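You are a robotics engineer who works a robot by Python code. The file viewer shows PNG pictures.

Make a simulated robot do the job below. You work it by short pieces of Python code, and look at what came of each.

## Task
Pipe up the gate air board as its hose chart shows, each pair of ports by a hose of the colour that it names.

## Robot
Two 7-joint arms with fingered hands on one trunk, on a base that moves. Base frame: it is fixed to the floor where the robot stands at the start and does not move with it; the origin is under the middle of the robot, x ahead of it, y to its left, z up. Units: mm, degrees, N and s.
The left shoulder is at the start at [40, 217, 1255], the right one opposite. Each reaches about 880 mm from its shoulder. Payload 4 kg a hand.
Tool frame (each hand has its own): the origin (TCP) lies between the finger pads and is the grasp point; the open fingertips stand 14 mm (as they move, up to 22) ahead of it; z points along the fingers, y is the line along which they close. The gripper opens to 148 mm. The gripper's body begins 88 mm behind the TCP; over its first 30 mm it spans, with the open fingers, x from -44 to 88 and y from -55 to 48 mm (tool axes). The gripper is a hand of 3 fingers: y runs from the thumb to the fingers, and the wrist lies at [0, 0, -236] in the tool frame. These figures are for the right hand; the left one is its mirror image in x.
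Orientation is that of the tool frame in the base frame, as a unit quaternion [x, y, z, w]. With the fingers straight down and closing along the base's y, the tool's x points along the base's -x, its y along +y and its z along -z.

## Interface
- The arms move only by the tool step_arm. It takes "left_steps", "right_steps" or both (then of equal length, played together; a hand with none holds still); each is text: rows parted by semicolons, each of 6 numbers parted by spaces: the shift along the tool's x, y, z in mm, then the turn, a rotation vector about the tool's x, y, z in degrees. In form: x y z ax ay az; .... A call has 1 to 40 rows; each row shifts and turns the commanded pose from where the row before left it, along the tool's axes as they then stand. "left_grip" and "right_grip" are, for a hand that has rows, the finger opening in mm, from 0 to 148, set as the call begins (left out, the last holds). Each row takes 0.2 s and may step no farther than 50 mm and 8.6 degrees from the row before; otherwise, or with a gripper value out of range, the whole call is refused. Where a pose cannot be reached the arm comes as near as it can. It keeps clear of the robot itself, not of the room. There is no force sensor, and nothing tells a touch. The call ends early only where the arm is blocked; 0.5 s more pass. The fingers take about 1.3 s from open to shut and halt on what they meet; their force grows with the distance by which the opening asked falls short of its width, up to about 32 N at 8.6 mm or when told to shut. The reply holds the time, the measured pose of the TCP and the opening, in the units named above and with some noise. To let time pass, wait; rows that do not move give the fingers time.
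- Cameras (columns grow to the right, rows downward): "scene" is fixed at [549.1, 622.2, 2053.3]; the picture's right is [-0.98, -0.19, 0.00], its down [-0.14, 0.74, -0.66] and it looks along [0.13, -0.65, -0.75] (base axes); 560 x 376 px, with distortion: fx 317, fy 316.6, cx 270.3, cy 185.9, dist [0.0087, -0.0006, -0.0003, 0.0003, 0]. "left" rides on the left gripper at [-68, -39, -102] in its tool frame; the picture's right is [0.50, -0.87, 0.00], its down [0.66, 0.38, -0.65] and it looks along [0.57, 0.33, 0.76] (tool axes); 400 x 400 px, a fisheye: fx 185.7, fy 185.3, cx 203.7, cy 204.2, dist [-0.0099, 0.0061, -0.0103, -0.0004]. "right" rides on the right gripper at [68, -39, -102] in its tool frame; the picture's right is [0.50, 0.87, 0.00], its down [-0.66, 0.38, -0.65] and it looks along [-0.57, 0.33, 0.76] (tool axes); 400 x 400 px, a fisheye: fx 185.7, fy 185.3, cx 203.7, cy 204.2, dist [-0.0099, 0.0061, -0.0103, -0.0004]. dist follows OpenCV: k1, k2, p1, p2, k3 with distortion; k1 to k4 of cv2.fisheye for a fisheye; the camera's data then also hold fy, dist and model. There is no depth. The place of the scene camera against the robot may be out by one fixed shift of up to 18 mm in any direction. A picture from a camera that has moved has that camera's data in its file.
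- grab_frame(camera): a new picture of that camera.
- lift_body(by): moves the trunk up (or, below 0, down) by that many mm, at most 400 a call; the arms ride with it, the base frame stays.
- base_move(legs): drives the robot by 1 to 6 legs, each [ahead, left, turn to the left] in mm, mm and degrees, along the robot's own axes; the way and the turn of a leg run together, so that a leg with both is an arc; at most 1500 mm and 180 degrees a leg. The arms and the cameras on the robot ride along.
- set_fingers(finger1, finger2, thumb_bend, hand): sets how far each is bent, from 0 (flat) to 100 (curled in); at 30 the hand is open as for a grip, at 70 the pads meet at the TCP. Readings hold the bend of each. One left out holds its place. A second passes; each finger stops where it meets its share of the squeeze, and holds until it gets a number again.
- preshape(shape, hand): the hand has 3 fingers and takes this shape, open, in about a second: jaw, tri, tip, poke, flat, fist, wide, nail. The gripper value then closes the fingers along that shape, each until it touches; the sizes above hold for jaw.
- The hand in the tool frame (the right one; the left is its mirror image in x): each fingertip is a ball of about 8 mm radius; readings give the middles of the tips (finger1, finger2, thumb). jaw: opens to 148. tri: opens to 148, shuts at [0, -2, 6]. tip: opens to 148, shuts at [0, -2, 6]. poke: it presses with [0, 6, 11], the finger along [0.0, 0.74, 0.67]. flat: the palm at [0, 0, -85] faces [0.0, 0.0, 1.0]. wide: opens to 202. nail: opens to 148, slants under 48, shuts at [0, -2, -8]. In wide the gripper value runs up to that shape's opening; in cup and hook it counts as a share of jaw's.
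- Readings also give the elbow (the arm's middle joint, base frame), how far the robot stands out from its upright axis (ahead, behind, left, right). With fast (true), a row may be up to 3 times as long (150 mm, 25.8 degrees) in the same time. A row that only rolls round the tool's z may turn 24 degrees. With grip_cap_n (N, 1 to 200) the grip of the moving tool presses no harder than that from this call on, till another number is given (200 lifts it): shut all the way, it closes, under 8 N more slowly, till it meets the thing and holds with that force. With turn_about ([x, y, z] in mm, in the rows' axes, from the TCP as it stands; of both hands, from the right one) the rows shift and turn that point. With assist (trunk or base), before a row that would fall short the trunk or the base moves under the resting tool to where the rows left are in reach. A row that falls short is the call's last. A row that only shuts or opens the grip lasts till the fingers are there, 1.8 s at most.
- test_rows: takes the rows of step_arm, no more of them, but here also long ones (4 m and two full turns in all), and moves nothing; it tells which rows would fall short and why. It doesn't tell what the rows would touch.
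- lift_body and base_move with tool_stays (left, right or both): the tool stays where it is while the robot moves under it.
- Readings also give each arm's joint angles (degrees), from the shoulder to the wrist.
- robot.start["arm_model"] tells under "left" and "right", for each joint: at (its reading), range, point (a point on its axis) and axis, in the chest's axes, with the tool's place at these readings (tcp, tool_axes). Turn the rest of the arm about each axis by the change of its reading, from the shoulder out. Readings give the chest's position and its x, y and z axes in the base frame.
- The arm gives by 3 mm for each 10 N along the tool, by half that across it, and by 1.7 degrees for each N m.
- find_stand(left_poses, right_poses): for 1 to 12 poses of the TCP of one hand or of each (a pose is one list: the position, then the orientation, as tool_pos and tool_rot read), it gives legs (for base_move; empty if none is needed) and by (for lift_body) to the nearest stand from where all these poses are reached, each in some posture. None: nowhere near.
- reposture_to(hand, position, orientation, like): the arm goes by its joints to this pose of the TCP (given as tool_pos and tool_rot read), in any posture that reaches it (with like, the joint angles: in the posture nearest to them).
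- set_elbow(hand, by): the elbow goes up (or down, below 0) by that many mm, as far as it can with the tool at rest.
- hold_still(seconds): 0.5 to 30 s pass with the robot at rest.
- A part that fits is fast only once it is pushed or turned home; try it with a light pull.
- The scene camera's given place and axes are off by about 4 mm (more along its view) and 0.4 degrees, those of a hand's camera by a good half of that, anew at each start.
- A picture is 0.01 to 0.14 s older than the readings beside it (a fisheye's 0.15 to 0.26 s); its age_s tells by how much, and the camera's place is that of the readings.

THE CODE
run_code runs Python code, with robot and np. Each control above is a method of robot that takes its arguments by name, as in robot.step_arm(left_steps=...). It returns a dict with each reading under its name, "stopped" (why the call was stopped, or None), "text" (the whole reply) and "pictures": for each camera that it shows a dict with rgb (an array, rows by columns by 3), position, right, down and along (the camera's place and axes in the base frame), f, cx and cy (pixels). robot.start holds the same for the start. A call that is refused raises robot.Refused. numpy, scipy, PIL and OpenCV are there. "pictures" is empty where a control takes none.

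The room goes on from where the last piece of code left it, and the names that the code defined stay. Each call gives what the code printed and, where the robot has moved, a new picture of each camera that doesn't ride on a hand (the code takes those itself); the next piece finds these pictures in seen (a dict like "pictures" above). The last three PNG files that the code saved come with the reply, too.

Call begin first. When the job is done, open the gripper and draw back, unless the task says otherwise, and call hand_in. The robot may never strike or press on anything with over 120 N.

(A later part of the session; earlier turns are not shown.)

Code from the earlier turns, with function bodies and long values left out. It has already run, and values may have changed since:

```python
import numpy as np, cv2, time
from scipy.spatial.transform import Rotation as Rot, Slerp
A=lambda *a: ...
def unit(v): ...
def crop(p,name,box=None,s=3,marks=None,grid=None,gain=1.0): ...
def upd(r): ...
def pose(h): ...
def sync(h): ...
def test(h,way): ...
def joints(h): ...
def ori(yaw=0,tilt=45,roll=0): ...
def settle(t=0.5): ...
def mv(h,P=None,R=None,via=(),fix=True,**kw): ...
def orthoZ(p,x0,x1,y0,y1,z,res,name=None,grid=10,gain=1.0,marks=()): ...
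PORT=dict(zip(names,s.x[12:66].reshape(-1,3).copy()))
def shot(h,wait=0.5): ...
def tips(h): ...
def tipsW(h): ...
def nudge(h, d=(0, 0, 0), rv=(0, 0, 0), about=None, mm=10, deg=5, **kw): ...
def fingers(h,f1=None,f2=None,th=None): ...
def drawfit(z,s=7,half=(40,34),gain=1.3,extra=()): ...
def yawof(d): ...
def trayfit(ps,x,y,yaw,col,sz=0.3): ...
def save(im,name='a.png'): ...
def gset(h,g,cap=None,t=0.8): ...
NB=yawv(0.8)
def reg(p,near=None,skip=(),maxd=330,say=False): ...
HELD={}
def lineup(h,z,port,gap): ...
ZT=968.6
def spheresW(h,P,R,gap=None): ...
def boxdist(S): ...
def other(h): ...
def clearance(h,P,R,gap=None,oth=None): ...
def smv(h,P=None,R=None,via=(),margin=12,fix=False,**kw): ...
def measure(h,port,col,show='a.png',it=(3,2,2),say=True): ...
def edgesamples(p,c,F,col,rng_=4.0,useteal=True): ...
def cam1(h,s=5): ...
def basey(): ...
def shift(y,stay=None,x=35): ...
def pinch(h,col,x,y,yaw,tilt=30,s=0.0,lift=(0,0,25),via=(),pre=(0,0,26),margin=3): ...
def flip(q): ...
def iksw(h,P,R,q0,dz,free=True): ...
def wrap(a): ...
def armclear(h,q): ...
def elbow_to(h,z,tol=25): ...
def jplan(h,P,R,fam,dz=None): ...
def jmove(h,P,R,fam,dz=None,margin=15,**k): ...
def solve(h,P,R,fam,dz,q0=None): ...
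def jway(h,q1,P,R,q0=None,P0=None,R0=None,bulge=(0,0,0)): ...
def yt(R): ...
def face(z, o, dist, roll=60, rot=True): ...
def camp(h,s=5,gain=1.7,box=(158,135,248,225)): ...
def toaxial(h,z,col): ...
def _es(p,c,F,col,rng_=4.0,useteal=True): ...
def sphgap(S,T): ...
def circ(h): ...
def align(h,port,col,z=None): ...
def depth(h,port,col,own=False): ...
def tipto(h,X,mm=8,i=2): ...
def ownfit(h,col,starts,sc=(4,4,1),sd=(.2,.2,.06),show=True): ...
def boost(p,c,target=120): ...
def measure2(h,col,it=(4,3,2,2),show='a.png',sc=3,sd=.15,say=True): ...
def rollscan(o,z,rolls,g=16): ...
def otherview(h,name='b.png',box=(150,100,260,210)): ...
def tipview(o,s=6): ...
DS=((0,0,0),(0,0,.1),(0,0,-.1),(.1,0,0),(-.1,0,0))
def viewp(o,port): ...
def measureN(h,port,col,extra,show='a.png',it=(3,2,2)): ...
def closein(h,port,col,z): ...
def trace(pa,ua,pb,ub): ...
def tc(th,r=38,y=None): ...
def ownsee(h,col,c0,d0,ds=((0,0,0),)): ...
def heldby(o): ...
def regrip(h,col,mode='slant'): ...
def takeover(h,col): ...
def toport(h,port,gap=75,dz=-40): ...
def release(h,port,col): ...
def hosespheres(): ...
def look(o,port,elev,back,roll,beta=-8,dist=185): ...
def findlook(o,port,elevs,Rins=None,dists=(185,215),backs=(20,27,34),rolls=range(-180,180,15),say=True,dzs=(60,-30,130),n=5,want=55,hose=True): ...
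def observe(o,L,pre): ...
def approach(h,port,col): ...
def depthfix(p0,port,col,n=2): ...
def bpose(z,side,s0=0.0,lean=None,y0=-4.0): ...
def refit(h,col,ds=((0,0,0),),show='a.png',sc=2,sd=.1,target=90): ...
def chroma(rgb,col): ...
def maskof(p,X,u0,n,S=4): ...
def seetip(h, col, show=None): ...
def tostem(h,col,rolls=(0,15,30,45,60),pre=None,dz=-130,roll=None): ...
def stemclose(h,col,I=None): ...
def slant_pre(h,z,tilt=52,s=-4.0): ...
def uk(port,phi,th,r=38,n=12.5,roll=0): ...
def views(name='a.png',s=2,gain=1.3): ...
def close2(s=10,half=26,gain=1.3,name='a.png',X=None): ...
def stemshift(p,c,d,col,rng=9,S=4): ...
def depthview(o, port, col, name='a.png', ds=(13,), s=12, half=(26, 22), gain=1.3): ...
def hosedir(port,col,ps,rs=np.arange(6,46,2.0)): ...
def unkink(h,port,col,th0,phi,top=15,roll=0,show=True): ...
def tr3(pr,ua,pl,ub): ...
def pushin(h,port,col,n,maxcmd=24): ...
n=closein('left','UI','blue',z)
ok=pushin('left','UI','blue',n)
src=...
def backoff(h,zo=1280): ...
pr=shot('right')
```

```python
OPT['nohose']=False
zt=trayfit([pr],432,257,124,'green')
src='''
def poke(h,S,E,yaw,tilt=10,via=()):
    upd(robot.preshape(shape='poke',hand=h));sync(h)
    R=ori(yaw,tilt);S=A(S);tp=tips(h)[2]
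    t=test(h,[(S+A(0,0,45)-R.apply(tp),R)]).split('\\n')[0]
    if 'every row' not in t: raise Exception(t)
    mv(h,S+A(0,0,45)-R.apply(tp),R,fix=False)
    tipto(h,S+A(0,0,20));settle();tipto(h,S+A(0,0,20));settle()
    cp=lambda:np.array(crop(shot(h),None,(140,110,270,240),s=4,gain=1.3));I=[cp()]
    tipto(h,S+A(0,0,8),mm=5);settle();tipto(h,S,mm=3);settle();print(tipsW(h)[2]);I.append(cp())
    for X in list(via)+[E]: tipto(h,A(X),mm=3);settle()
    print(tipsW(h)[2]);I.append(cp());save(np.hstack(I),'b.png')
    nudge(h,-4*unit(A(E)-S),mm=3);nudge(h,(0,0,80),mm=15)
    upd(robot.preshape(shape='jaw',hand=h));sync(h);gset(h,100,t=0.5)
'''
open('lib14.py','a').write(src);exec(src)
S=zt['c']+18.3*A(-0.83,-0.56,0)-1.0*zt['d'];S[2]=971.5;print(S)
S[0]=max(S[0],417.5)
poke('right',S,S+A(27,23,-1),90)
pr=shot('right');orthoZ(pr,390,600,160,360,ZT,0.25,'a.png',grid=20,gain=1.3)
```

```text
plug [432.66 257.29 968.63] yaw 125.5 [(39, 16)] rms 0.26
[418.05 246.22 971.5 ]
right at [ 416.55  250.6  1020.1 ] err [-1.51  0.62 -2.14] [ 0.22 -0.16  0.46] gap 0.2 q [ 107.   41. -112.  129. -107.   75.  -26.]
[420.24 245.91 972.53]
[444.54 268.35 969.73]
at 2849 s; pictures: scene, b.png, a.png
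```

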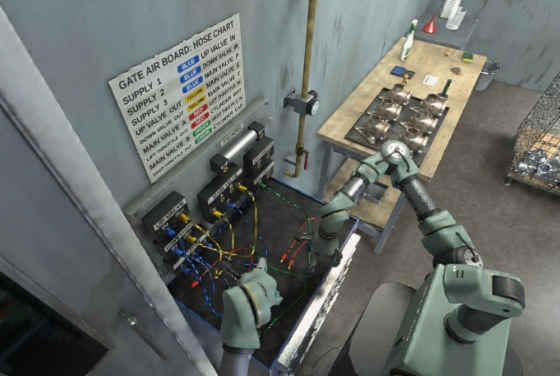

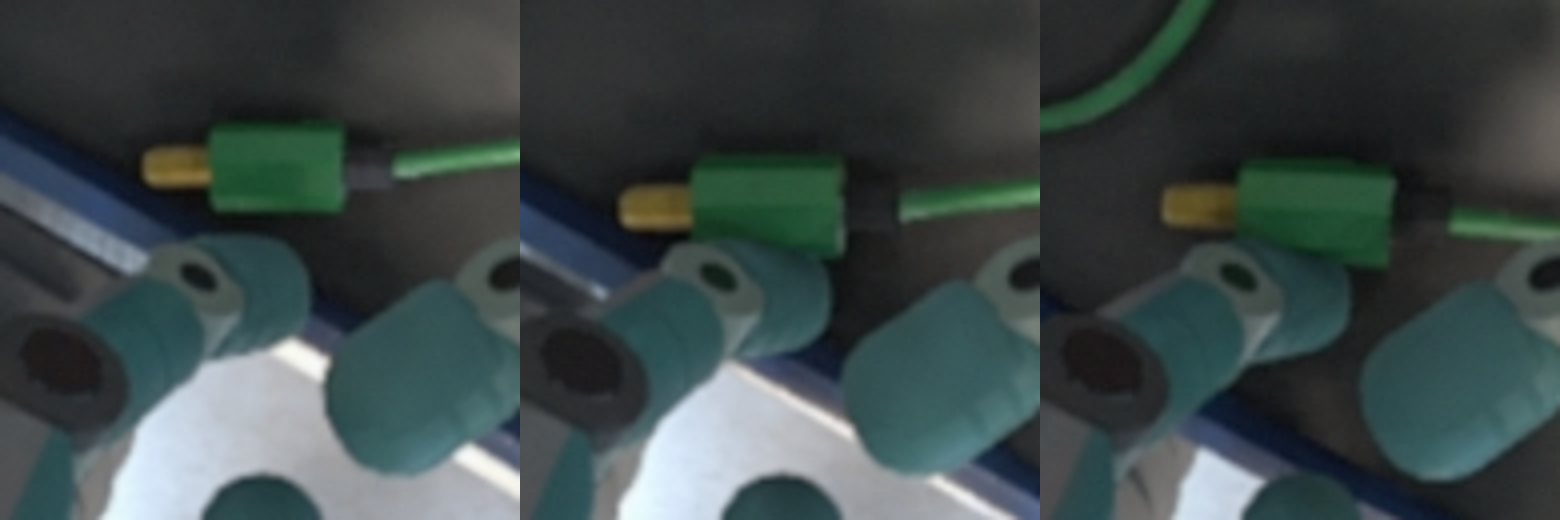

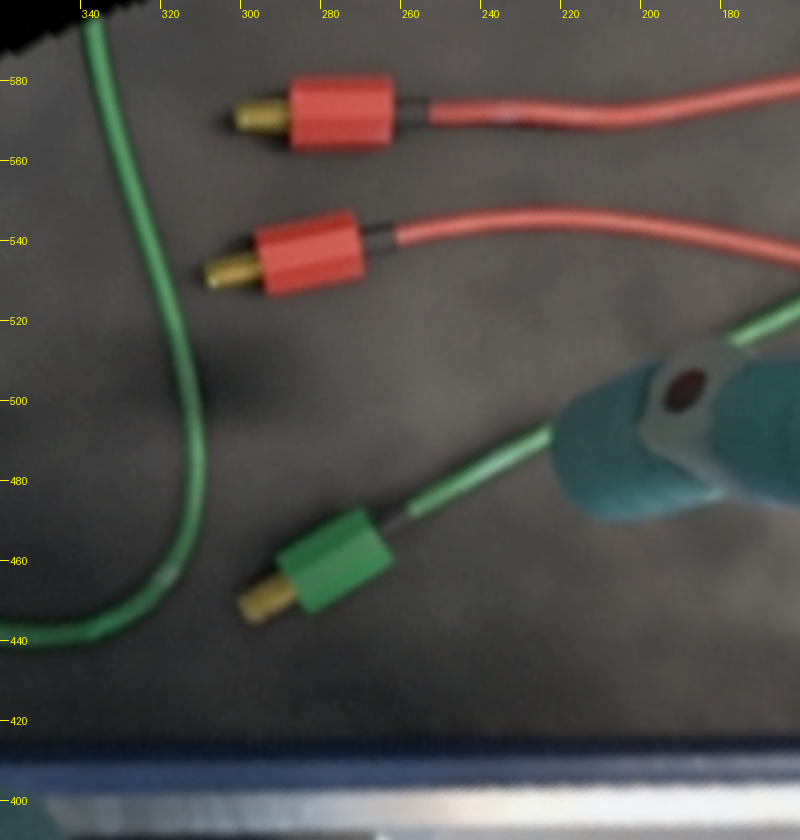

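```python
zt=trayfit([pr],460,276,120,'green')
gset('right',44,cap=12,t=0.5)
P,R=slant_pre('right',zt,50,-4);print({k:round(float(v),1) for k,v in clearance('right',P,R,21).items() if v<25})
jmove('right',P+A(0,0,70),R,1,-30)
elbow_to('right',1230)
z=pinch('right','green',*zt['c'][:2],yawof(zt['d']),tilt=50,s=-4)
```

```text
plug [460.53 276.31 968.68] yaw 121.0 [(55, 26)] rms 0.20
{'tray': -1.7}
q [ 110.   38. -109.  124. -101.   78.  -31.] -> [  84.   45.  -91.   95.  -70.   86. -106.] box [ 444.  267. 1049.] [ 462.  273. 1056.] hand clr {} arm clr {}
right at [ 463.44  272.43 1049.7 ] err [ 0.97 -0.65  0.6 ] [ 0.28  0.02 -0.41] gap 44.5 q [  87.   46.  -96.   96.  -66.   82. -106.]
elbow [ 353.03  -81.51 1241.8 ]
right at [ 461.32  273.8  1003.2 ] err [-1.15  0.73 -1.9 ] [0.29 0.1  0.26] gap 44.5 q [  85.   45.  -99.   95.  -65.   79. -110.]
plug [459.25 275.1  968.79] yaw 121.4 [(52, 25)] rms 0.48
down [ 0.73 -0.8   0.2 ] [ 15.7   7.8   5.3 -16.6   9.    5.8   0.  -19.    5.8]
closed [ 13.8   6.2   6.3 -13.4   6.3   6.1   0.4  -8.5   5.1] [66.0, 67.0, 68.0]
held [ 14.1   6.2   6.8 -13.2   6.5   5.7   0.2  -8.8   4.8] [-1.68  4.53 10.67] [-0.   -0.64  0.77]
at 2875 s; pictures: scene, a.png
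```

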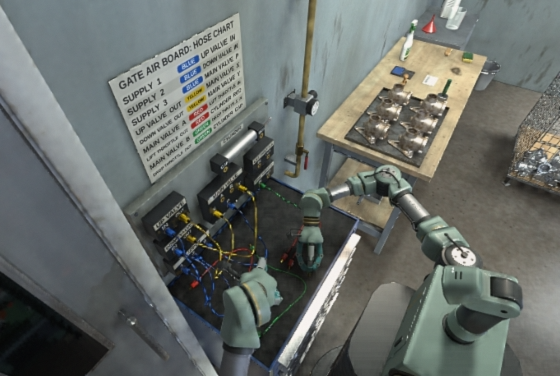

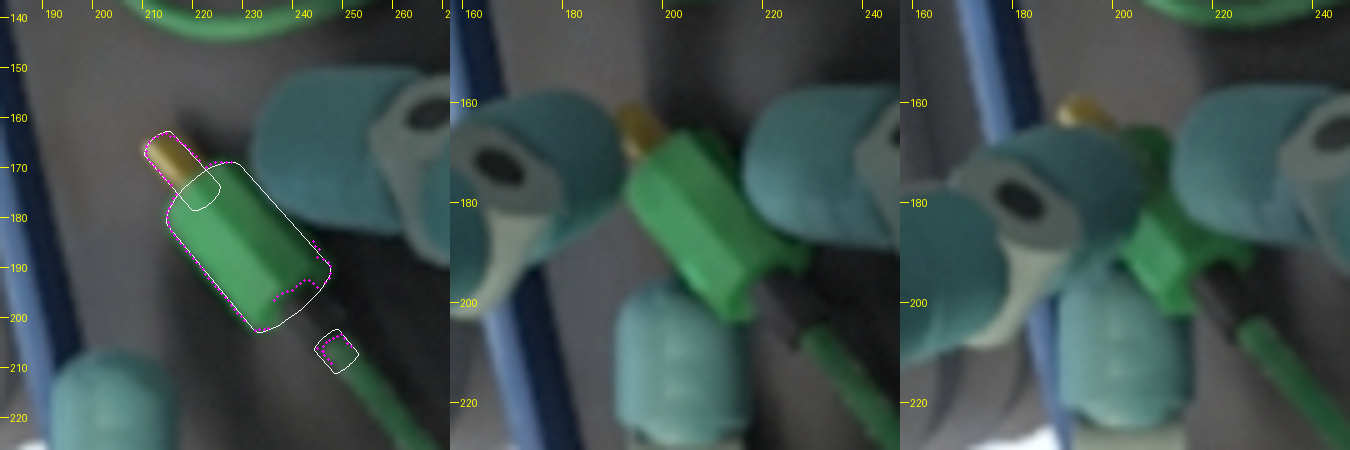

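```python
smv('right',A(480,280,1060),ori(108,50),mm=15)
smv('right',A(510,290,1130),ori(89,52),mm=20)
elbow_to('right',1220)
P,R=pose('right');print(P,tips('right').ravel())
c,d,z=ownsee('right','green',P+R.apply([0,5.5,12]),R.apply(unit([0,-.6,.8])),DS);save(drawfit(z,6),'b.png');print(d)
pr,pl=views('c.png')
gset('left',19)
tostem('right','green',pre=A(480,basey()+130,1210))
```

```text
right at [ 480.88  279.72 1057.9 ] err [ 0.88 -0.28 -2.1 ] [-0.01  0.33 -0.25] gap 5.5 q [ 89.  49. -95. 101. -65.  71. -90.]
right at [ 507.65  288.09 1131.4 ] err [-2.35 -1.91  1.4 ] [-0.09 -0.2   0.46] gap 5.3 q [ 95.  53. -93. 109. -67.  57. -62.]
[ 507.7   288.22 1130.8 ] [ 14.1   6.2   6.8 -13.2   6.5   5.7  -0.6  -7.9   5.1]
own view: plug at [-0.4   4.81 11.81] [ 0.01 -0.62  0.79] moved [-0.23  0.74  0.58] size says 2.8 farther [(18, 22)] rms 0.48
[0.02 1.   0.01]
in hand [-1.37  5.62 13.7 ] [ 0.01 -0.63  0.78] [(16, 23)] world d [0.02 1.   0.01]
rolls {0: 1.4, 15: 2.3, 30: 4.2, 45: 6.7, 60: 8.1} -> 15
left at [ 482.32  508.45 1209.6 ] err [ 2.32 -0.84 -0.4 ] [0. 0. 0.] gap 19.7 q [  98.   53.  -71.  122. -102.   88.  -18.]
q [  98.   53.  -71.  122. -102.   88.  -18.] -> [  59.   48.  -68.  105.  -37.   45. -111.] box [ 483.  406. 1130.] [ 494.  498. 1202.] hand clr {} arm clr {}
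left at [ 495.29  405.26 1128.2 ] err [ 1.43 -1.16 -1.3 ] [-0.02 -0.03  0.29] gap 19.7 q [ 45.  42. -47. 106. -61.  54. -96.]
elbow [ 288.65  824.41 1073.5 ]
left at [ 504.62  365.4  1120.3 ] err [-3.43 -1.03  1.38] [ 0.04  0.05 -0.29] gap 19.7 q [ 47.  36. -50. 103. -64.  52. -94.]
tip in other [-4.08 -0.7  46.12] shifts [ 0.  -1.5] [ 1.5  -2.75] scores 0.26 0.29 off [ 1.94 -1.06]
tip in other [ 0.38  2.26 22.58] shifts [ 0.25 -0.75] [ 1.25 -2.25] scores 0.24 0.33 off [ 1.63 -0.92]
tip in other [ 1.58 -1.41  8.14] shifts [ 0. -1.] [ 2.   -2.75] scores 0.22 0.38 off [ 2.26 -1.13]
tip in other [0.01 1.26 0.52] shifts [ 0.   -1.25] [ 1.25 -2.75] scores 0.22 0.35 off [ 1.73 -1.19]
stem grip [-8.5  4.6  7.   7.3  4.6  6.6  0.4 -7.8  5.2] radius 8.7 e [ 0.41  0.55 -1.27]
at 2897 s; pictures: scene, b.png, c.png, a.png
```

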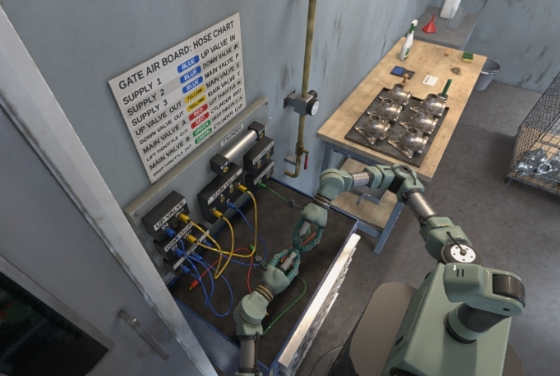

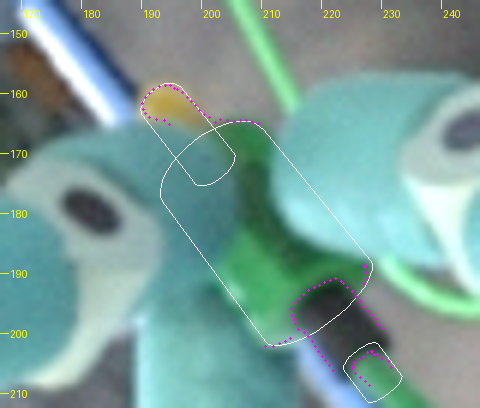

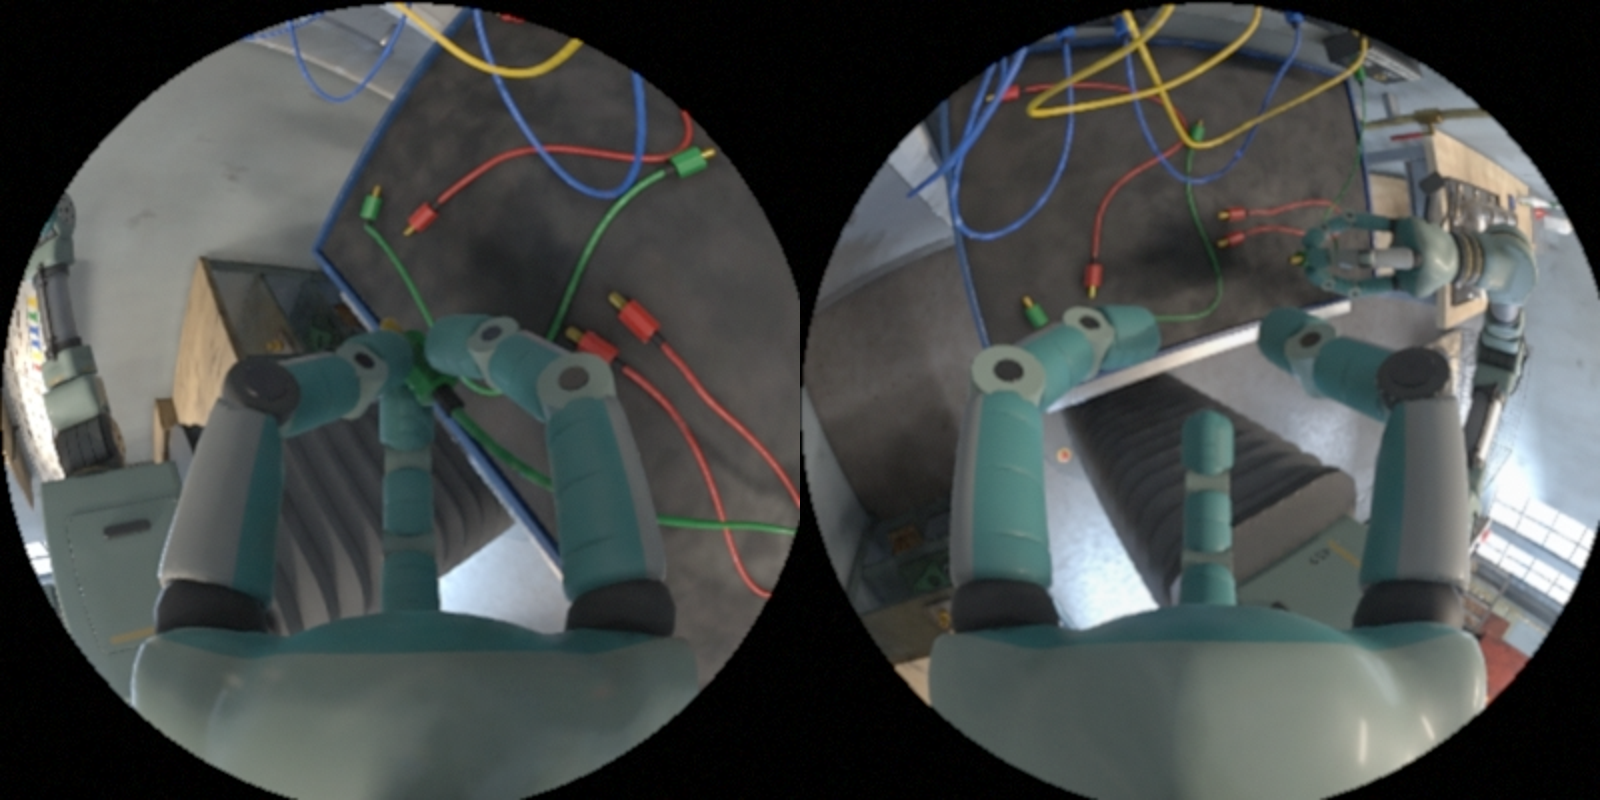

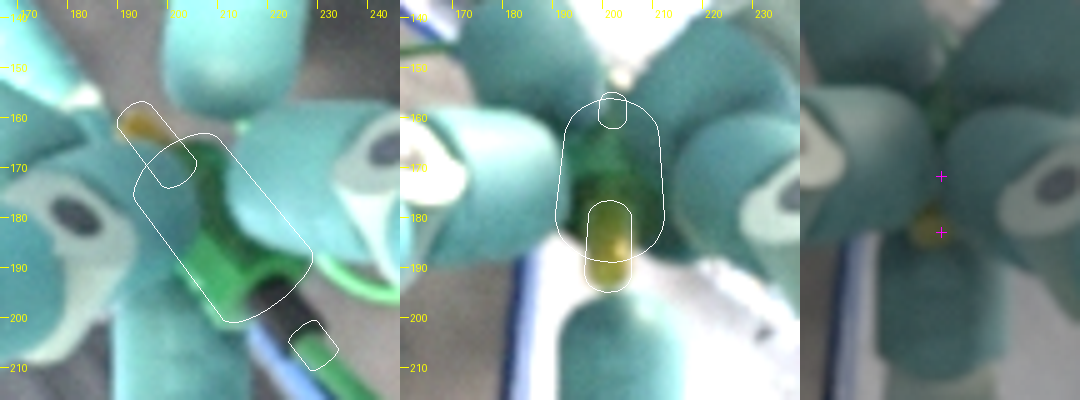

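```python
z=regrip('right','green','slant')
p=shot('right');crop(p,'b.png',(100,100,320,320),s=3,gain=1.4)
src='''
def RINS(): return Rot.from_rotvec(NB*np.radians(OPT.get('roll',0)))*ori(0.8,88)
def toport(h,port,gap=75,dz=-40):
    elbow_to(h,1200);jmove(h,PORT[port]-NB*(34+gap),RINS(),-1,dz);elbow_to(h,max(1190,PORT[port][2]-20))
def approach(h,port,col):
    smv(h,PORT[port]-NB*(34+33),RINS(),margin=8)
    z=measure(h,port,col,show=None,it=(4,3,2,2));lineup(h,z,port,32)
    z=measure(h,port,col,show=None);save(drawfit(z,6,half=(50,38),gain=1.5,extra=[PORT[port]]),'c.png')
    if z['rms']>0.85 or np.abs(z['e'][1:]).max()>3: raise Exception('poor fit')
    return z
'''
open('lib14.py','a').write(src);exec(src)
def dense(L,r=3,n=6):
    L=np.array(L,float);X=np.vstack([a+(b-a)*t for a,b in zip(L[:-1],L[1:]) for t in np.arange(n)/n]);return np.c_[X,np.full(len(X),r)]
HOS={'Y':dense([[753,244,1205],[735,248,1202],[717,256,1194],[690,285,1160],[662,319,1126],[640,355,1091],[632,403,1072],[645,445,1110],[670,470,1160],[697,487,1194],[750,504,1215]]),
'P':dense([[752,312,1177],[730,315,1169],[715,318,1160],[680,330,1120],[645,345,1070],[620,365,1035],[615,385,1028],[640,420,1040],[690,445,1080],[751,452,1105]]),
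'X':dense([[752,380,1205],[725,385,1195],[700,395,1175],[640,440,1150],[600,510,1160],[625,500,1185],[660,490,1240],[700,495,1295],[750,504,1325]])}
for r in(-30,-20,-10,0,20,30,40,50):
    OPT['roll']=r;print(r,{k:round(min(sphgap(spheresW('right',PORT['B']-NB*g,RINS(),12),v) for g in(21,40,67)),1) for k,v in HOS.items()})
for r,el,w in((-20,(35,45),40),(40,(60,70,80),70)):
    OPT['roll']=r;print('roll',r);Ls=findlook('left','B',el,Rins=RINS(),want=w,n=4)
    print([round(sphgap(spheresW('left',L['P'],L['R'],20),np.vstack(list(HOS.values())))) for L in Ls])
```

```text
own view: plug at [-3.57  4.03 12.46] [ 0.13 -0.61  0.78] moved [-2.75  0.07  1.77] size says -0.3 farther [(36, 0)] rms 0.40
right at [ 504.58  283.83 1127.8 ] err [ 1.33 -0.57  0.98] [-0.13 -0.07 -0.24] gap 22.6 q [ 62.  56. -60. 111. -69.  55. -66.]
right at [ 500.93  283.46 1119.3 ] err [-1.11  2.67 -0.5 ] [-0.18 -0.03 -0.35] gap 32.7 q [ 39.  53. -45. 110. -50.  46. -87.]
own view: plug at [ 2.95 -1.39 13.52] [-0.04 -0.1   0.99] moved [2.12 0.86 0.23] size says 0.9 farther [(36, 0)] rms 0.33
own view: plug at [-0.96 -1.41 10.07] [-0.   -0.02  1.  ] moved [-1.47 -0.51  0.48] size says 3.3 farther [(24, 0)] rms 0.37
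own view: plug at [-0.72  0.69  8.94] [-0.02 -0.03  1.  ] moved [ 0.73  0.14 -0.64] size says 1.3 farther [(28, 0)] rms 0.36
-30 {'Y': np.float64(16.2), 'P': np.float64(4.5), 'X': np.float64(56.5)}
-20 {'Y': np.float64(8.4), 'P': np.float64(9.3), 'X': np.float64(49.4)}
-10 {'Y': np.float64(0.4), 'P': np.float64(16.3), 'X': np.float64(43.5)}
0 {'Y': np.float64(-7.1), 'P': np.float64(24.2), 'X': np.float64(39.5)}
20 {'Y': np.float64(-10.7), 'P': np.float64(35.9), 'X': np.float64(38.7)}
30 {'Y': np.float64(-13.3), 'P': np.float64(36.0), 'X': np.float64(42.0)}
40 {'Y': np.float64(-10.6), 'P': np.float64(31.2), 'X': np.float64(47.2)}
50 {'Y': np.float64(-4.7), 'P': np.float64(23.9), 'X': np.float64(53.6)}
roll -20
(35, 20, -105, 3, 215) clr 31 hose 26 dz 60 [  95.    1.  -31.   44. -139.  101.   47.] m 24 [ 727.  328. 1349.] [ -64.   54. -104.]
(45, 20, -90, -8, 215) clr 39 hose 60 dz 130 [110.   8. -76.  44. -84.  77.  44.] m 31 [ 708.  301. 1374.] [-67.  55. -93.]
(45, 20, -75, -8, 215) clr 35 hose 60 dz 60 [  96.    2.  -36.   53. -132.  102.   26.] m 25 [ 686.  301. 1363.] [-69.  54. -79.]
(35, 20, -105, -8, 215) clr 34 hose 24 dz 60 [  96.   10.  -49.   52. -106.   81.   56.] m 33 [ 721.  329. 1373.] [ -67.   65. -106.]
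[35, 67, 67, 33]
roll 40
(70, 20, 90, 3, 215) clr 35 hose 40 dz 130 [ 110.    8.  -79.   47. -113.   99. -121.] m 31 [ 712.  386. 1298.] [-45.  31.  87.]
(70, 20, 90, -8, 185) clr 29 hose 30 dz 130 [ 110.    1.  -79.   36. -125.  111. -131.] m 24 [ 713.  398. 1278.] [-31.  21. 100.]
(70, 20, 60, -8, 215) clr 34 hose 75 dz 130 [ 109.    5.  -71.   49. -132.  121.  -97.] m 28 [ 664.  381. 1298.] [-42.  20.  60.]
(70, 20, 75, -8, 215) clr 46 hose 49 dz 130 [ 109.    4.  -70.   45. -136.  122. -116.] m 27 [ 682.  397. 1300.] [-37.  20.  80.]
[39, 29, 84, 60]
at 2908 s; pictures: scene, a.png, b.png
```

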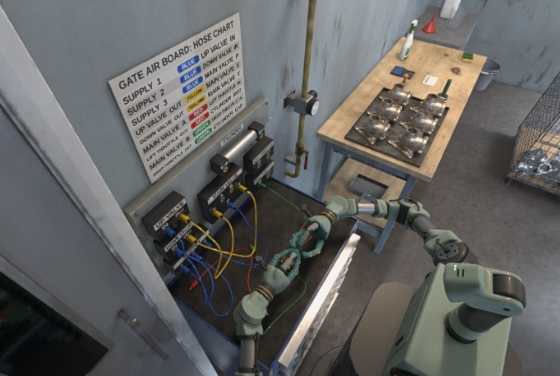

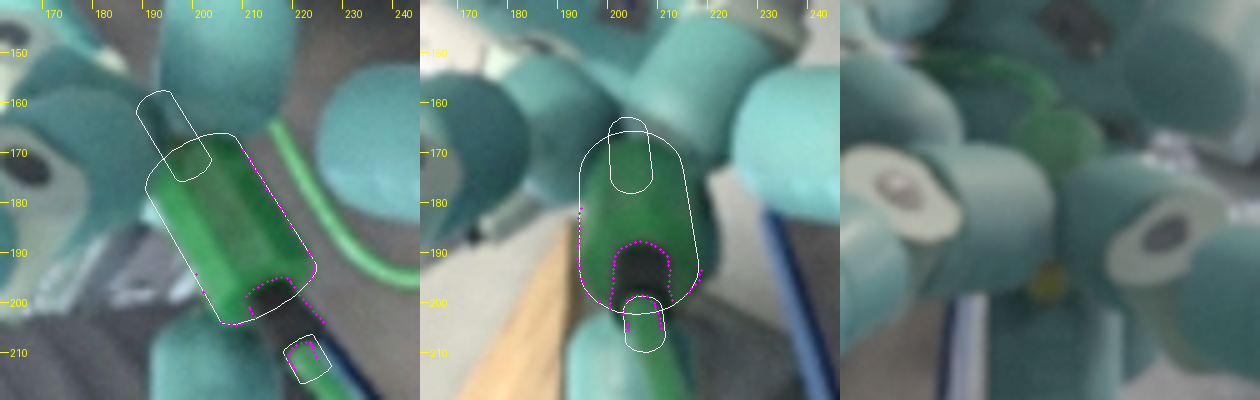

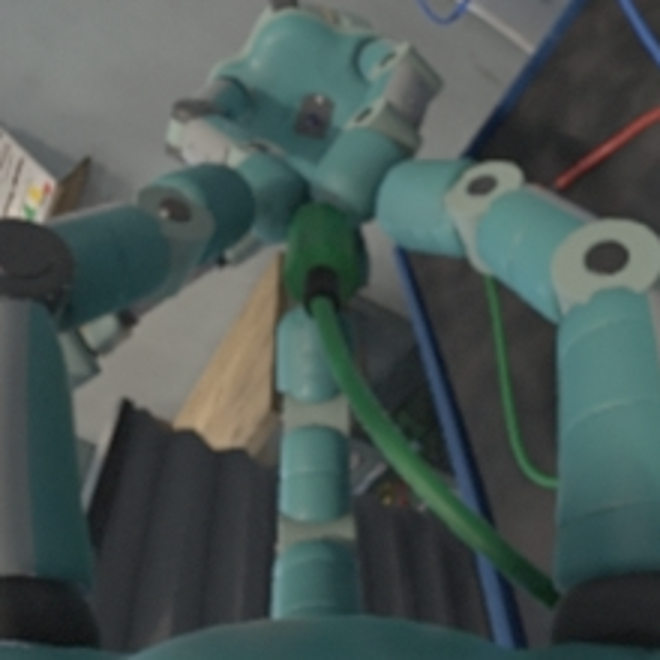

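```python
OPT['roll']=-20
save(takeover('right','green'))
P,R=pose('left');smv('left',P+A(-25,70,140),R)
nudge('right',(0,-10,70),mm=20)
toport('right','B')
Ls=findlook('left','B',(40,45,50),Rins=RINS(),want=43,n=5)
print([round(sphgap(spheresW('left',L['P'],L['R'],20),np.vstack(list(HOS.values())))) for L in Ls])
p=shot('right');crop(p,'b.png',s=2,gain=1.3)
```

```text
closed [ 10.9   7.3   5.  -11.3   7.    5.    0.3 -11.5   4.5] radius 12.6 [-0.12  1.12]
left at [ 480.47  436.66 1262.9 ] err [-0.61  1.61  1.1 ] [0. 0. 0.] gap 30.1 q [ 59.  48. -43. 112. -58.  55. -78.]
q [  72.   62.  -80.  111.  -11.   41. -111.] -> [  83.   30.  -84.  119.   32. -108.  -80.] box [ 516.  277. 1193.] [ 678.  286. 1231.] hand clr {} arm clr {}
right at [ 677.31  287.01 1230.2 ] err [-0.55  1.41 -1.02] [0.18 0.32 0.08] gap 13.0 q [  78.   29.  -79.  120.   31. -109.  -85.]
elbow [ 405.44   10.42 1199.3 ]
(45, 20, -90, -8, 215) clr 39 hose 60 dz 130 [110.   8. -77.  45. -83.  76.  44.] m 31 [ 708.  301. 1374.] [-67.  55. -93.]
(45, 20, -75, -8, 215) clr 35 hose 60 dz 60 [  96.    3.  -38.   53. -131.  101.   27.] m 26 [ 686.  301. 1363.] [-69.  54. -79.]
(40, 20, -90, -8, 215) clr 42 hose 41 dz 60 [  96.    7.  -43.   53. -118.   90.   42.] m 30 [ 703.  313. 1370.] [-68.  60. -93.]
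(40, 20, -75, -8, 215) clr 33 hose 42 dz 60 [  97.   11.  -52.   60. -109.   86.   33.] m 34 [ 682.  312. 1359.] [-70.  59. -79.]
(50, 20, -75, -8, 215) clr 39 hose 78 dz 130 [109.   5. -72.  45. -95.  84.  33.] m 28 [ 691.  289. 1366.] [-67.  50. -80.]
[67, 67, 50, 50, 85]
at 2926 s; pictures: scene, a.png, b.png
```

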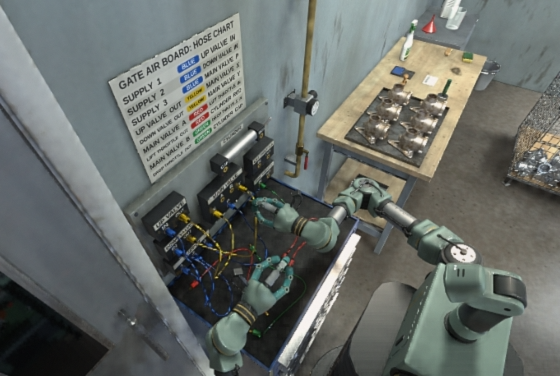

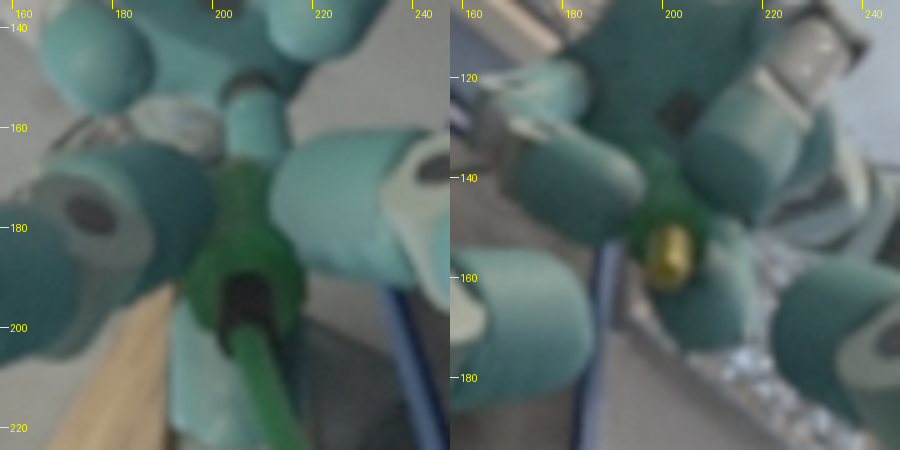

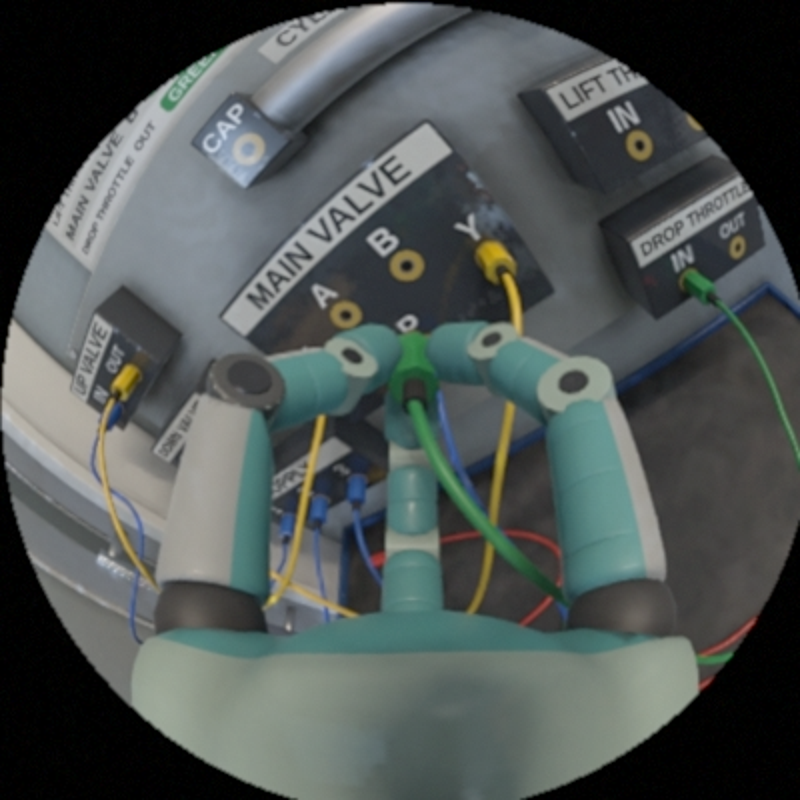

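```python
gset('left',19,t=0.5)
observe('left',Ls[3],A(560,400,1390))
z=approach('right','B','green')
n=closein('right','B','green',z)
```

```text
q [ 59.  48. -44. 112. -57.  54. -79.] -> [  97.   31.  -50.   94. -103.   88.   52.] box [ 486.  400. 1272.] [ 560.  434. 1390.] hand clr {} arm clr {}
left at [ 562.06  398.63 1389.9 ] err [ 2.06 -1.37 -0.1 ] [ 0.08 -0.34  0.05] gap 18.2 q [115.  38. -79.  95. -77.  65.  53.]
elbow [ 347.42  797.67 1394.6 ]
left at [ 678.75  310.72 1358.6 ] err [-3.42 -1.55  0.04] [ 0.07  0.3  -0.18] gap 18.1 q [108.  17. -80.  62. -76.  66.  36.]
right at [ 720.08  283.77 1229.2 ] err [ 0.23 -2.42 -2.02] [-0.24 -0.02  0.01] gap 12.6 q [ 82.  28. -82. 111.  27. -98. -87.]
tip-port [-34.82  -1.68  -1.12] d [ 1.    0.03 -0.01] [(16, 8), (14, 17)] rms 0.80 ring 72 68 held tip [ 0.53 -1.19 31.45] [-0.01 -0.03  1.  ] px [204.06 165.69]
tip-port [-32.12   0.87   0.18] d [ 1.    0.03 -0.01] [(13, 7), (12, 15)] rms 1.00 ring 72 66 held tip [ 0.58 -0.96 31.41] [-0.02 -0.03  1.  ] px [204.33 165.8 ]
Traceback (most recent call last):
  File "code316", line 3, in <module>
    z=approach('right','B','green')
Exception: poor fit
at 2939 s; pictures: scene, c.png
```

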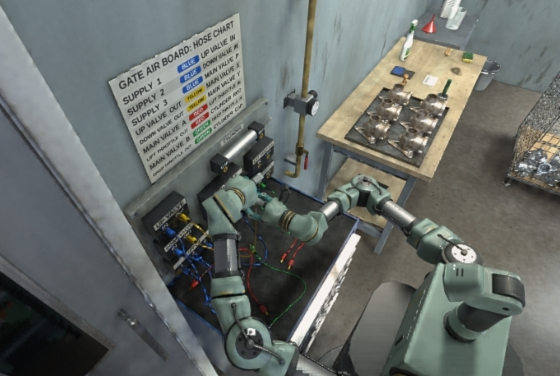

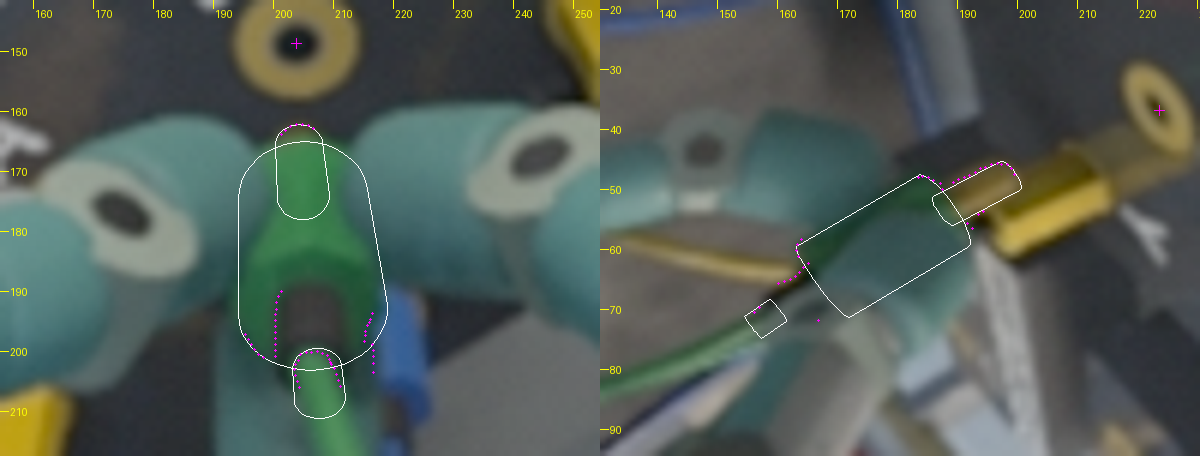

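```python
Ls=findlook('left','B',(92,100,108),Rins=RINS(),want=100,n=6,backs=(18,25),dzs=(130,60,170))
print([round(sphgap(spheresW('left',L['P'],L['R'],20),np.vstack(list(HOS.values())))) for L in Ls]);print(joints('left'))
```

```text
[]
[108.7  16.7 -80.2  62.  -76.2  66.7  35.8]
at 2939 s; pictures: none, as the robot has not moved
```

```python
def scanlook(o,port,elevs,dists=(200,230),backs=(18,26,34),rolls=range(-180,180,15),betas=(3,-8),minc=14,n=8,dzs=(130,60,180)):
    h=other(o);T=np.vstack([spheresW(h,PORT[port]-NB*g,RINS(),14) for g in(20,50,70)]+[spheresW(h,PORT[port]-NB*g+A(0,0,12),RINS(),34) for g in(52,98)]);H=np.vstack(list(HOS.values()));out=[]
    for e in elevs:
     for dist in dists:
      for back in backs:
       for roll in rolls:
        for beta in betas:
            P,R=look(o,port,e,back,roll,beta,dist);S=spheresW(o,P,R,20);c=min(min(boxdist(S).values()),sphgap(S,T)+4)
            if c>minc and sphgap(S,H)>10: out.append((min(c,30)-0.6*back-0.12*dist+(2 if beta>0 else 0),c,(e,back,roll,beta,dist),P,R))
    out.sort(key=lambda a:-a[0]);res=[];print(len(out),'clear poses')
    for sc,c,a,P,R in out[:150]:
        for dz in dzs:
            q,m,E=solve(o,P,R,1,dz,joints(o))
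            if m>7 and q[3]>28 and q[5]>20 and min(armclear(o,q).values())>20:
                res.append(dict(P=P,R=R,q=q,dz=dz,c=c,a=a,m=m));print(a,'clr %.0f'%c,'dz',dz,q.round(),'m %.0f'%m,P.round(),yt(R));break
        if len(res)>=n: break
    return res
Ls=scanlook('left','B',(95,),n=5)
Ls2=scanlook('left','B',(54,),n=4)
```

```text
68 clear poses
(95, 34, 165, -8, 200) clr 35 dz 180 [ 122.  -11. -104.   36. -123.  107. -146.] m 12 [ 712.  369. 1335.] [ 21.  37. 175.]
(95, 34, 165, 3, 230) clr 35 dz 180 [ 120.   -6.  -92.   42. -126.  106. -144.] m 17 [ 703.  349. 1344.] [  3.  34. 161.]
(95, 34, 150, -8, 230) clr 40 dz 180 [ 120.   -7.  -88.   46. -144.  123. -133.] m 16 [ 676.  367. 1347.] [ 22.  35. 162.]
(95, 34, 165, -8, 230) clr 55 dz 180 [ 121.  -11.  -89.   37. -142.  119. -152.] m 12 [ 695.  366. 1360.] [ 21.  37. 175.]
(95, 26, 135, 3, 230) clr 22 dz 180 [ 121.   -9.  -93.   37. -124.  112. -116.] m 14 [ 682.  342. 1334.] [  5.  27. 129.]
91 clear poses
(54, 18, 45, -8, 200) clr 36 dz 130 [112.  17. -93.  60. -87.  86. -87.] m 40 [ 677.  395. 1259.] [-64.  32.  42.]
(54, 18, 60, -8, 200) clr 35 dz 130 [ 112.   16.  -95.   56.  -87.   86. -106.] m 39 [ 697.  409. 1257.] [-60.  32.  60.]
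(54, 18, 60, 3, 200) clr 27 dz 130 [ 113.   19. -102.   63.  -72.   66. -100.] m 42 [ 709.  388. 1257.] [-60.  43.  60.]
(54, 18, 45, 3, 200) clr 27 dz 130 [113.  21. -99.  68. -78.  65. -78.] m 44 [ 694.  377. 1259.] [-59.  43.  46.]
at 2939 s; pictures: none, as the robot has not moved
```

```python
P,R=pose('left');smv('left',P+A(-95,70,20),R)
observe('left',Ls2[0],A(590,420,1320))
OPT['roll']=-17
z=approach('right','B','green')
```

```text
left at [ 582.71  381.28 1378.9 ] err [0.15 1.84 0.4 ] [-0.19 -0.02  0.06] gap 18.1 q [114.  34. -81.  90. -76.  63.  50.]
q [114.  34. -81.  90. -76.  63.  50.] -> [ 111.   26.  -75.   80. -103.  102.  -77.] box [ 583.  384. 1320.] [ 590.  420. 1374.] hand clr {} arm clr {}
left at [ 593.97  419.34 1318.9 ] err [ 3.97 -0.66 -1.1 ] [-0.13 -0.29 -0.18] gap 18.1 q [120.  28. -90.  81. -88.  89. -75.]
elbow [ 367.03  738.72 1427.1 ]
left at [ 674.1  395.6 1259.6] err [-3.26  0.49  0.43] [ 0.06 -0.1   0.06] gap 18.1 q [112.  18. -93.  63. -88.  86. -86.]
right at [ 720.6   288.13 1230.8 ] err [ 0.74  1.94 -0.42] [-0.01  0.08 -0.02] gap 12.7 q [ 81.  28. -81. 110.  27. -98. -85.]
tip-port [-32.54   0.52  -0.82] d [1.   0.01 0.01] [(12, 8), (17, 26)] rms 0.83 ring 72 72 held tip [ 0.93 -0.91 31.72] [ 0.   -0.04  1.  ] px [204.6  165.32]
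tip-port [-31.42  -0.31   1.71] d [1.   0.01 0.04] [(15, 10), (12, 26)] rms 0.99 ring 72 72 held tip [ 1.15 -1.26 31.98] [ 0.02 -0.07  1.  ] px [204.37 164.77]
Traceback (most recent call last):
  File "code319", line 4, in <module>
    z=approach('right','B','green')
Exception: poor fit
at 2951 s; pictures: scene, c.png
```

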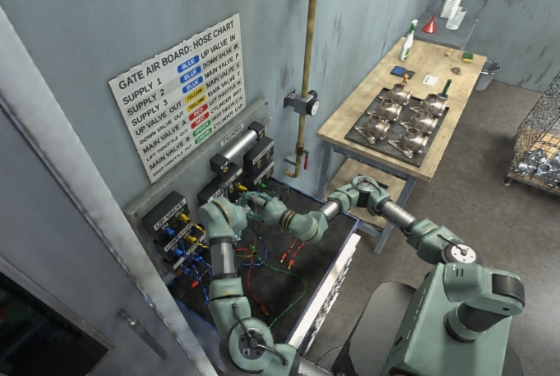

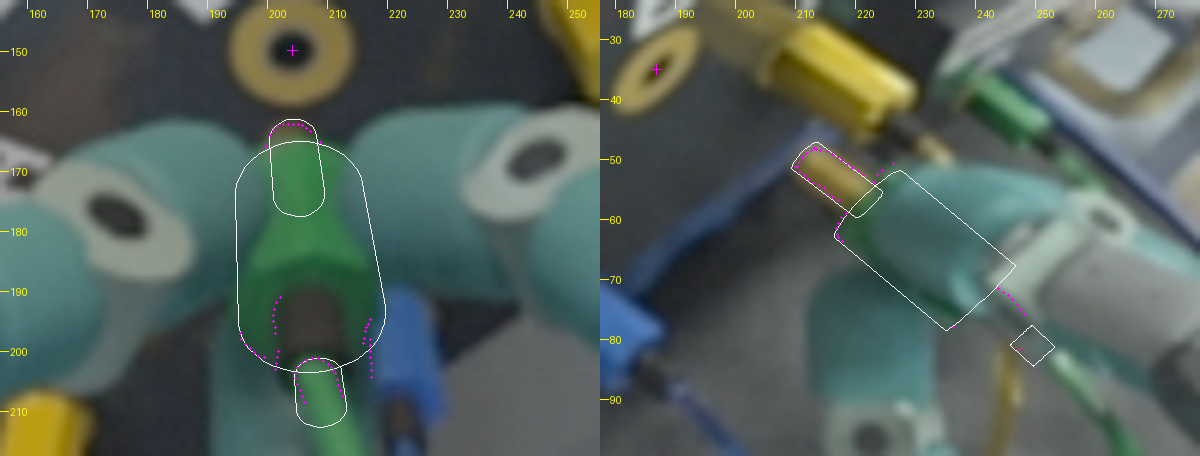

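```python
s=open('lib12.py').read();i=s.rfind('def _es(');j=s.find('def viewp(');es=s[i:j]
es=es.replace("K=p['rgb'].max(2).astype(np.float32) if k=='boot' else","K=p['rgb'].max(2).astype(np.float32) if k=='boot' and col!='green' else")
es=es.replace("                n=-n;ut=False;rg=min(rg,3)","                if col=='green' and inside('body',q)<2: continue\n                n=-n;ut=False;rg=min(rg,3)")
open('lib14.py','a').write('\n'+es)
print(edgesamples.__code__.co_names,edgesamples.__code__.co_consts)
exec(es)
HELD['d']=unit([0,-0.02,1]);HELD['c']=A(0.7,-0.3,5.3)
z=measure('right','B','green',show='a.png')
```

```text
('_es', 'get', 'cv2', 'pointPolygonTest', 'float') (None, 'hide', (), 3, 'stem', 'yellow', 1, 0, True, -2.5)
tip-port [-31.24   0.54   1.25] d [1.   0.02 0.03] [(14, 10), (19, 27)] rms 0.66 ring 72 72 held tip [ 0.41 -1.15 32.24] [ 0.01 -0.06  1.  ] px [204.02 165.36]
at 2951 s; pictures: scene, a.png
```

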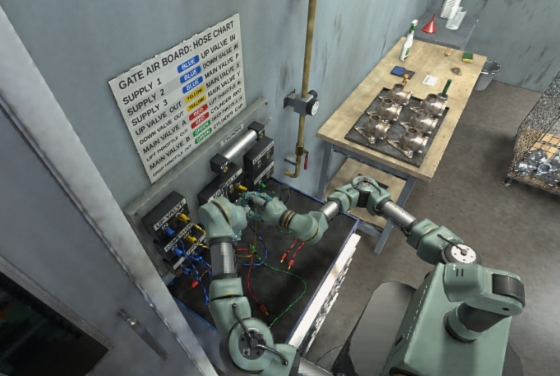

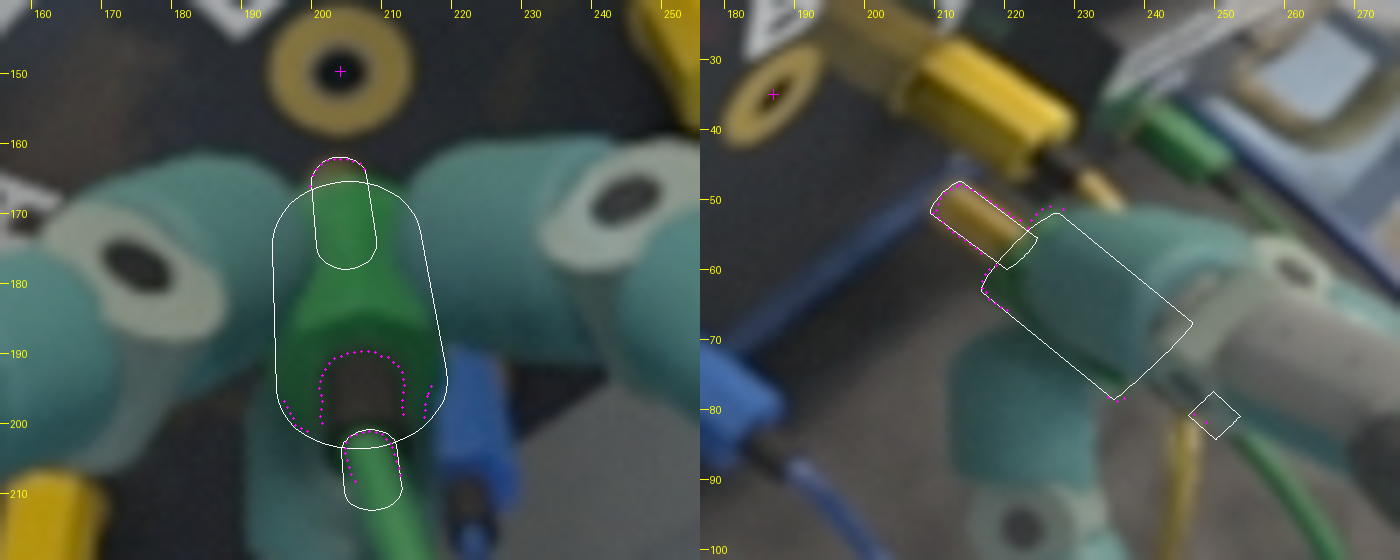

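```python
n=closein('right','B','green',z)
```

```text
near [-10.54  -0.92   0.08] own [-10.74  -0.72  -0.16] ringn 47 72 [(9, 24)] miss [0.4, 0.3] tcp [-43.38  -0.19   1.68]
near [-9.32  0.06 -0.4 ] own [-8.46  0.53 -1.01] ringn 43 72 [(4, 23)] miss [0.3, 0.2] tcp [-41.75   1.35   0.48]
near [-9.39 -0.04 -0.34] own [-8.48  0.45 -0.97] ringn 45 72 [(5, 23)] miss [0.3, 0.2] tcp [-41.75   1.35   0.48]
near [-3.04  1.44 -0.55] own [-2.41  1.93 -1.18] ringn 35 55 [(7, 8)] miss [0.4, 0.3] tcp [-34.44   2.    -0.52]
near [-2.   -0.54  0.11] own [-1.74 -0.19 -0.33] ringn 35 56 [(10, 7)] miss [0.4, 0.3] tcp [-34.44  -0.6   -0.72]
near [-2.6  -0.56  0.14] own [-1.77 -0.15 -0.4 ] ringn 34 55 [(5, 7)] miss [0.2, 0.1] tcp [-34.48  -0.51  -0.82]
near [-3.51 -0.08  1.5 ] own [-2.97  0.3   1.  ] ringn 35 56 [(9, 9)] miss [0.3, 0.2] tcp [-34.76   1.21   1.68]
near [-2.39 -0.98 -0.12] own [-2.02 -0.62 -0.59] ringn 32 56 [(9, 9)] miss [0.4, 0.3] tcp [-34.35  -0.56  -0.32]
near [-2.16 -0.8  -0.21] own [-2.06 -0.53 -0.55] ringn 33 56 [(7, 7)] miss [0.4, 0.3] tcp [-34.35  -0.56  -0.22]
near [-0.98  0.66  0.52] own [-2.18  0.59  0.62] ringn 30 55 [(7, 4)] miss [0.6, 0.4] tcp [-34.63   1.16  -0.32]
near [-2.83 -0.25  0.27] own [-2.53  0.14 -0.24] ringn 33 56 [(9, 8)] miss [0.5, 0.3] tcp [-35.04  -0.2    0.08]
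at 2968 s; pictures: scene, a.png
```

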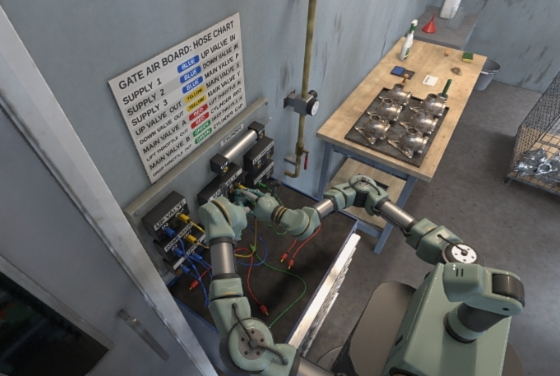

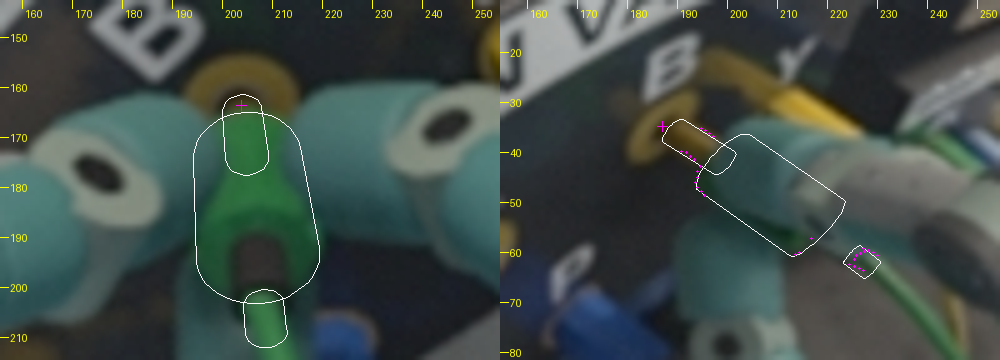

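```python
ok=pushin('right','B','green',n)
if ok:
    release('right','B','green')
    d1,i1=depthview('left','B','green',None);d2,i2=depthview('left','P','blue',None)
    save(np.hstack([i1,i2]),'b.png')
    pr,pl=views('c.png')
```

```text
cmd 3.6 seen [1.77 0.21 0.98] own 2.1
  cmd 6.6 seen [ 4.12 -0.02  0.82] own 5.4
  cmd 9.6 seen [ 8.59  0.77 -0.03] own 8.2
  cmd 12.6 seen [7.35 0.4  0.58] own 8.8
  cmd 15.6 seen [8.17 0.4  1.11] own 10.1
  cmd 17.6 seen [11.97 -0.41  0.98] own 14.0
  cmd 19.6 seen [12.12 -0.32  1.05] own 14.3
  cmd 10.7 seen [11.72 -0.12  1.4 ] own 14.0
  cmd 21.3 seen [11.67 -0.33  1.18] own 14.2
HELD THE PULL
seated B depth/lateral [12.86 -0.18  0.78] [1.   0.01 0.02] [(46, 5), (39, 1)] rms 0.49 single view 12.5
B depth [12.75 -0.4   0.3 ] n 33 regs 1
P depth [13.02  0.09  0.15] n 44 regs 1
at 2994 s; pictures: scene, a.png, b.png, c.png
```

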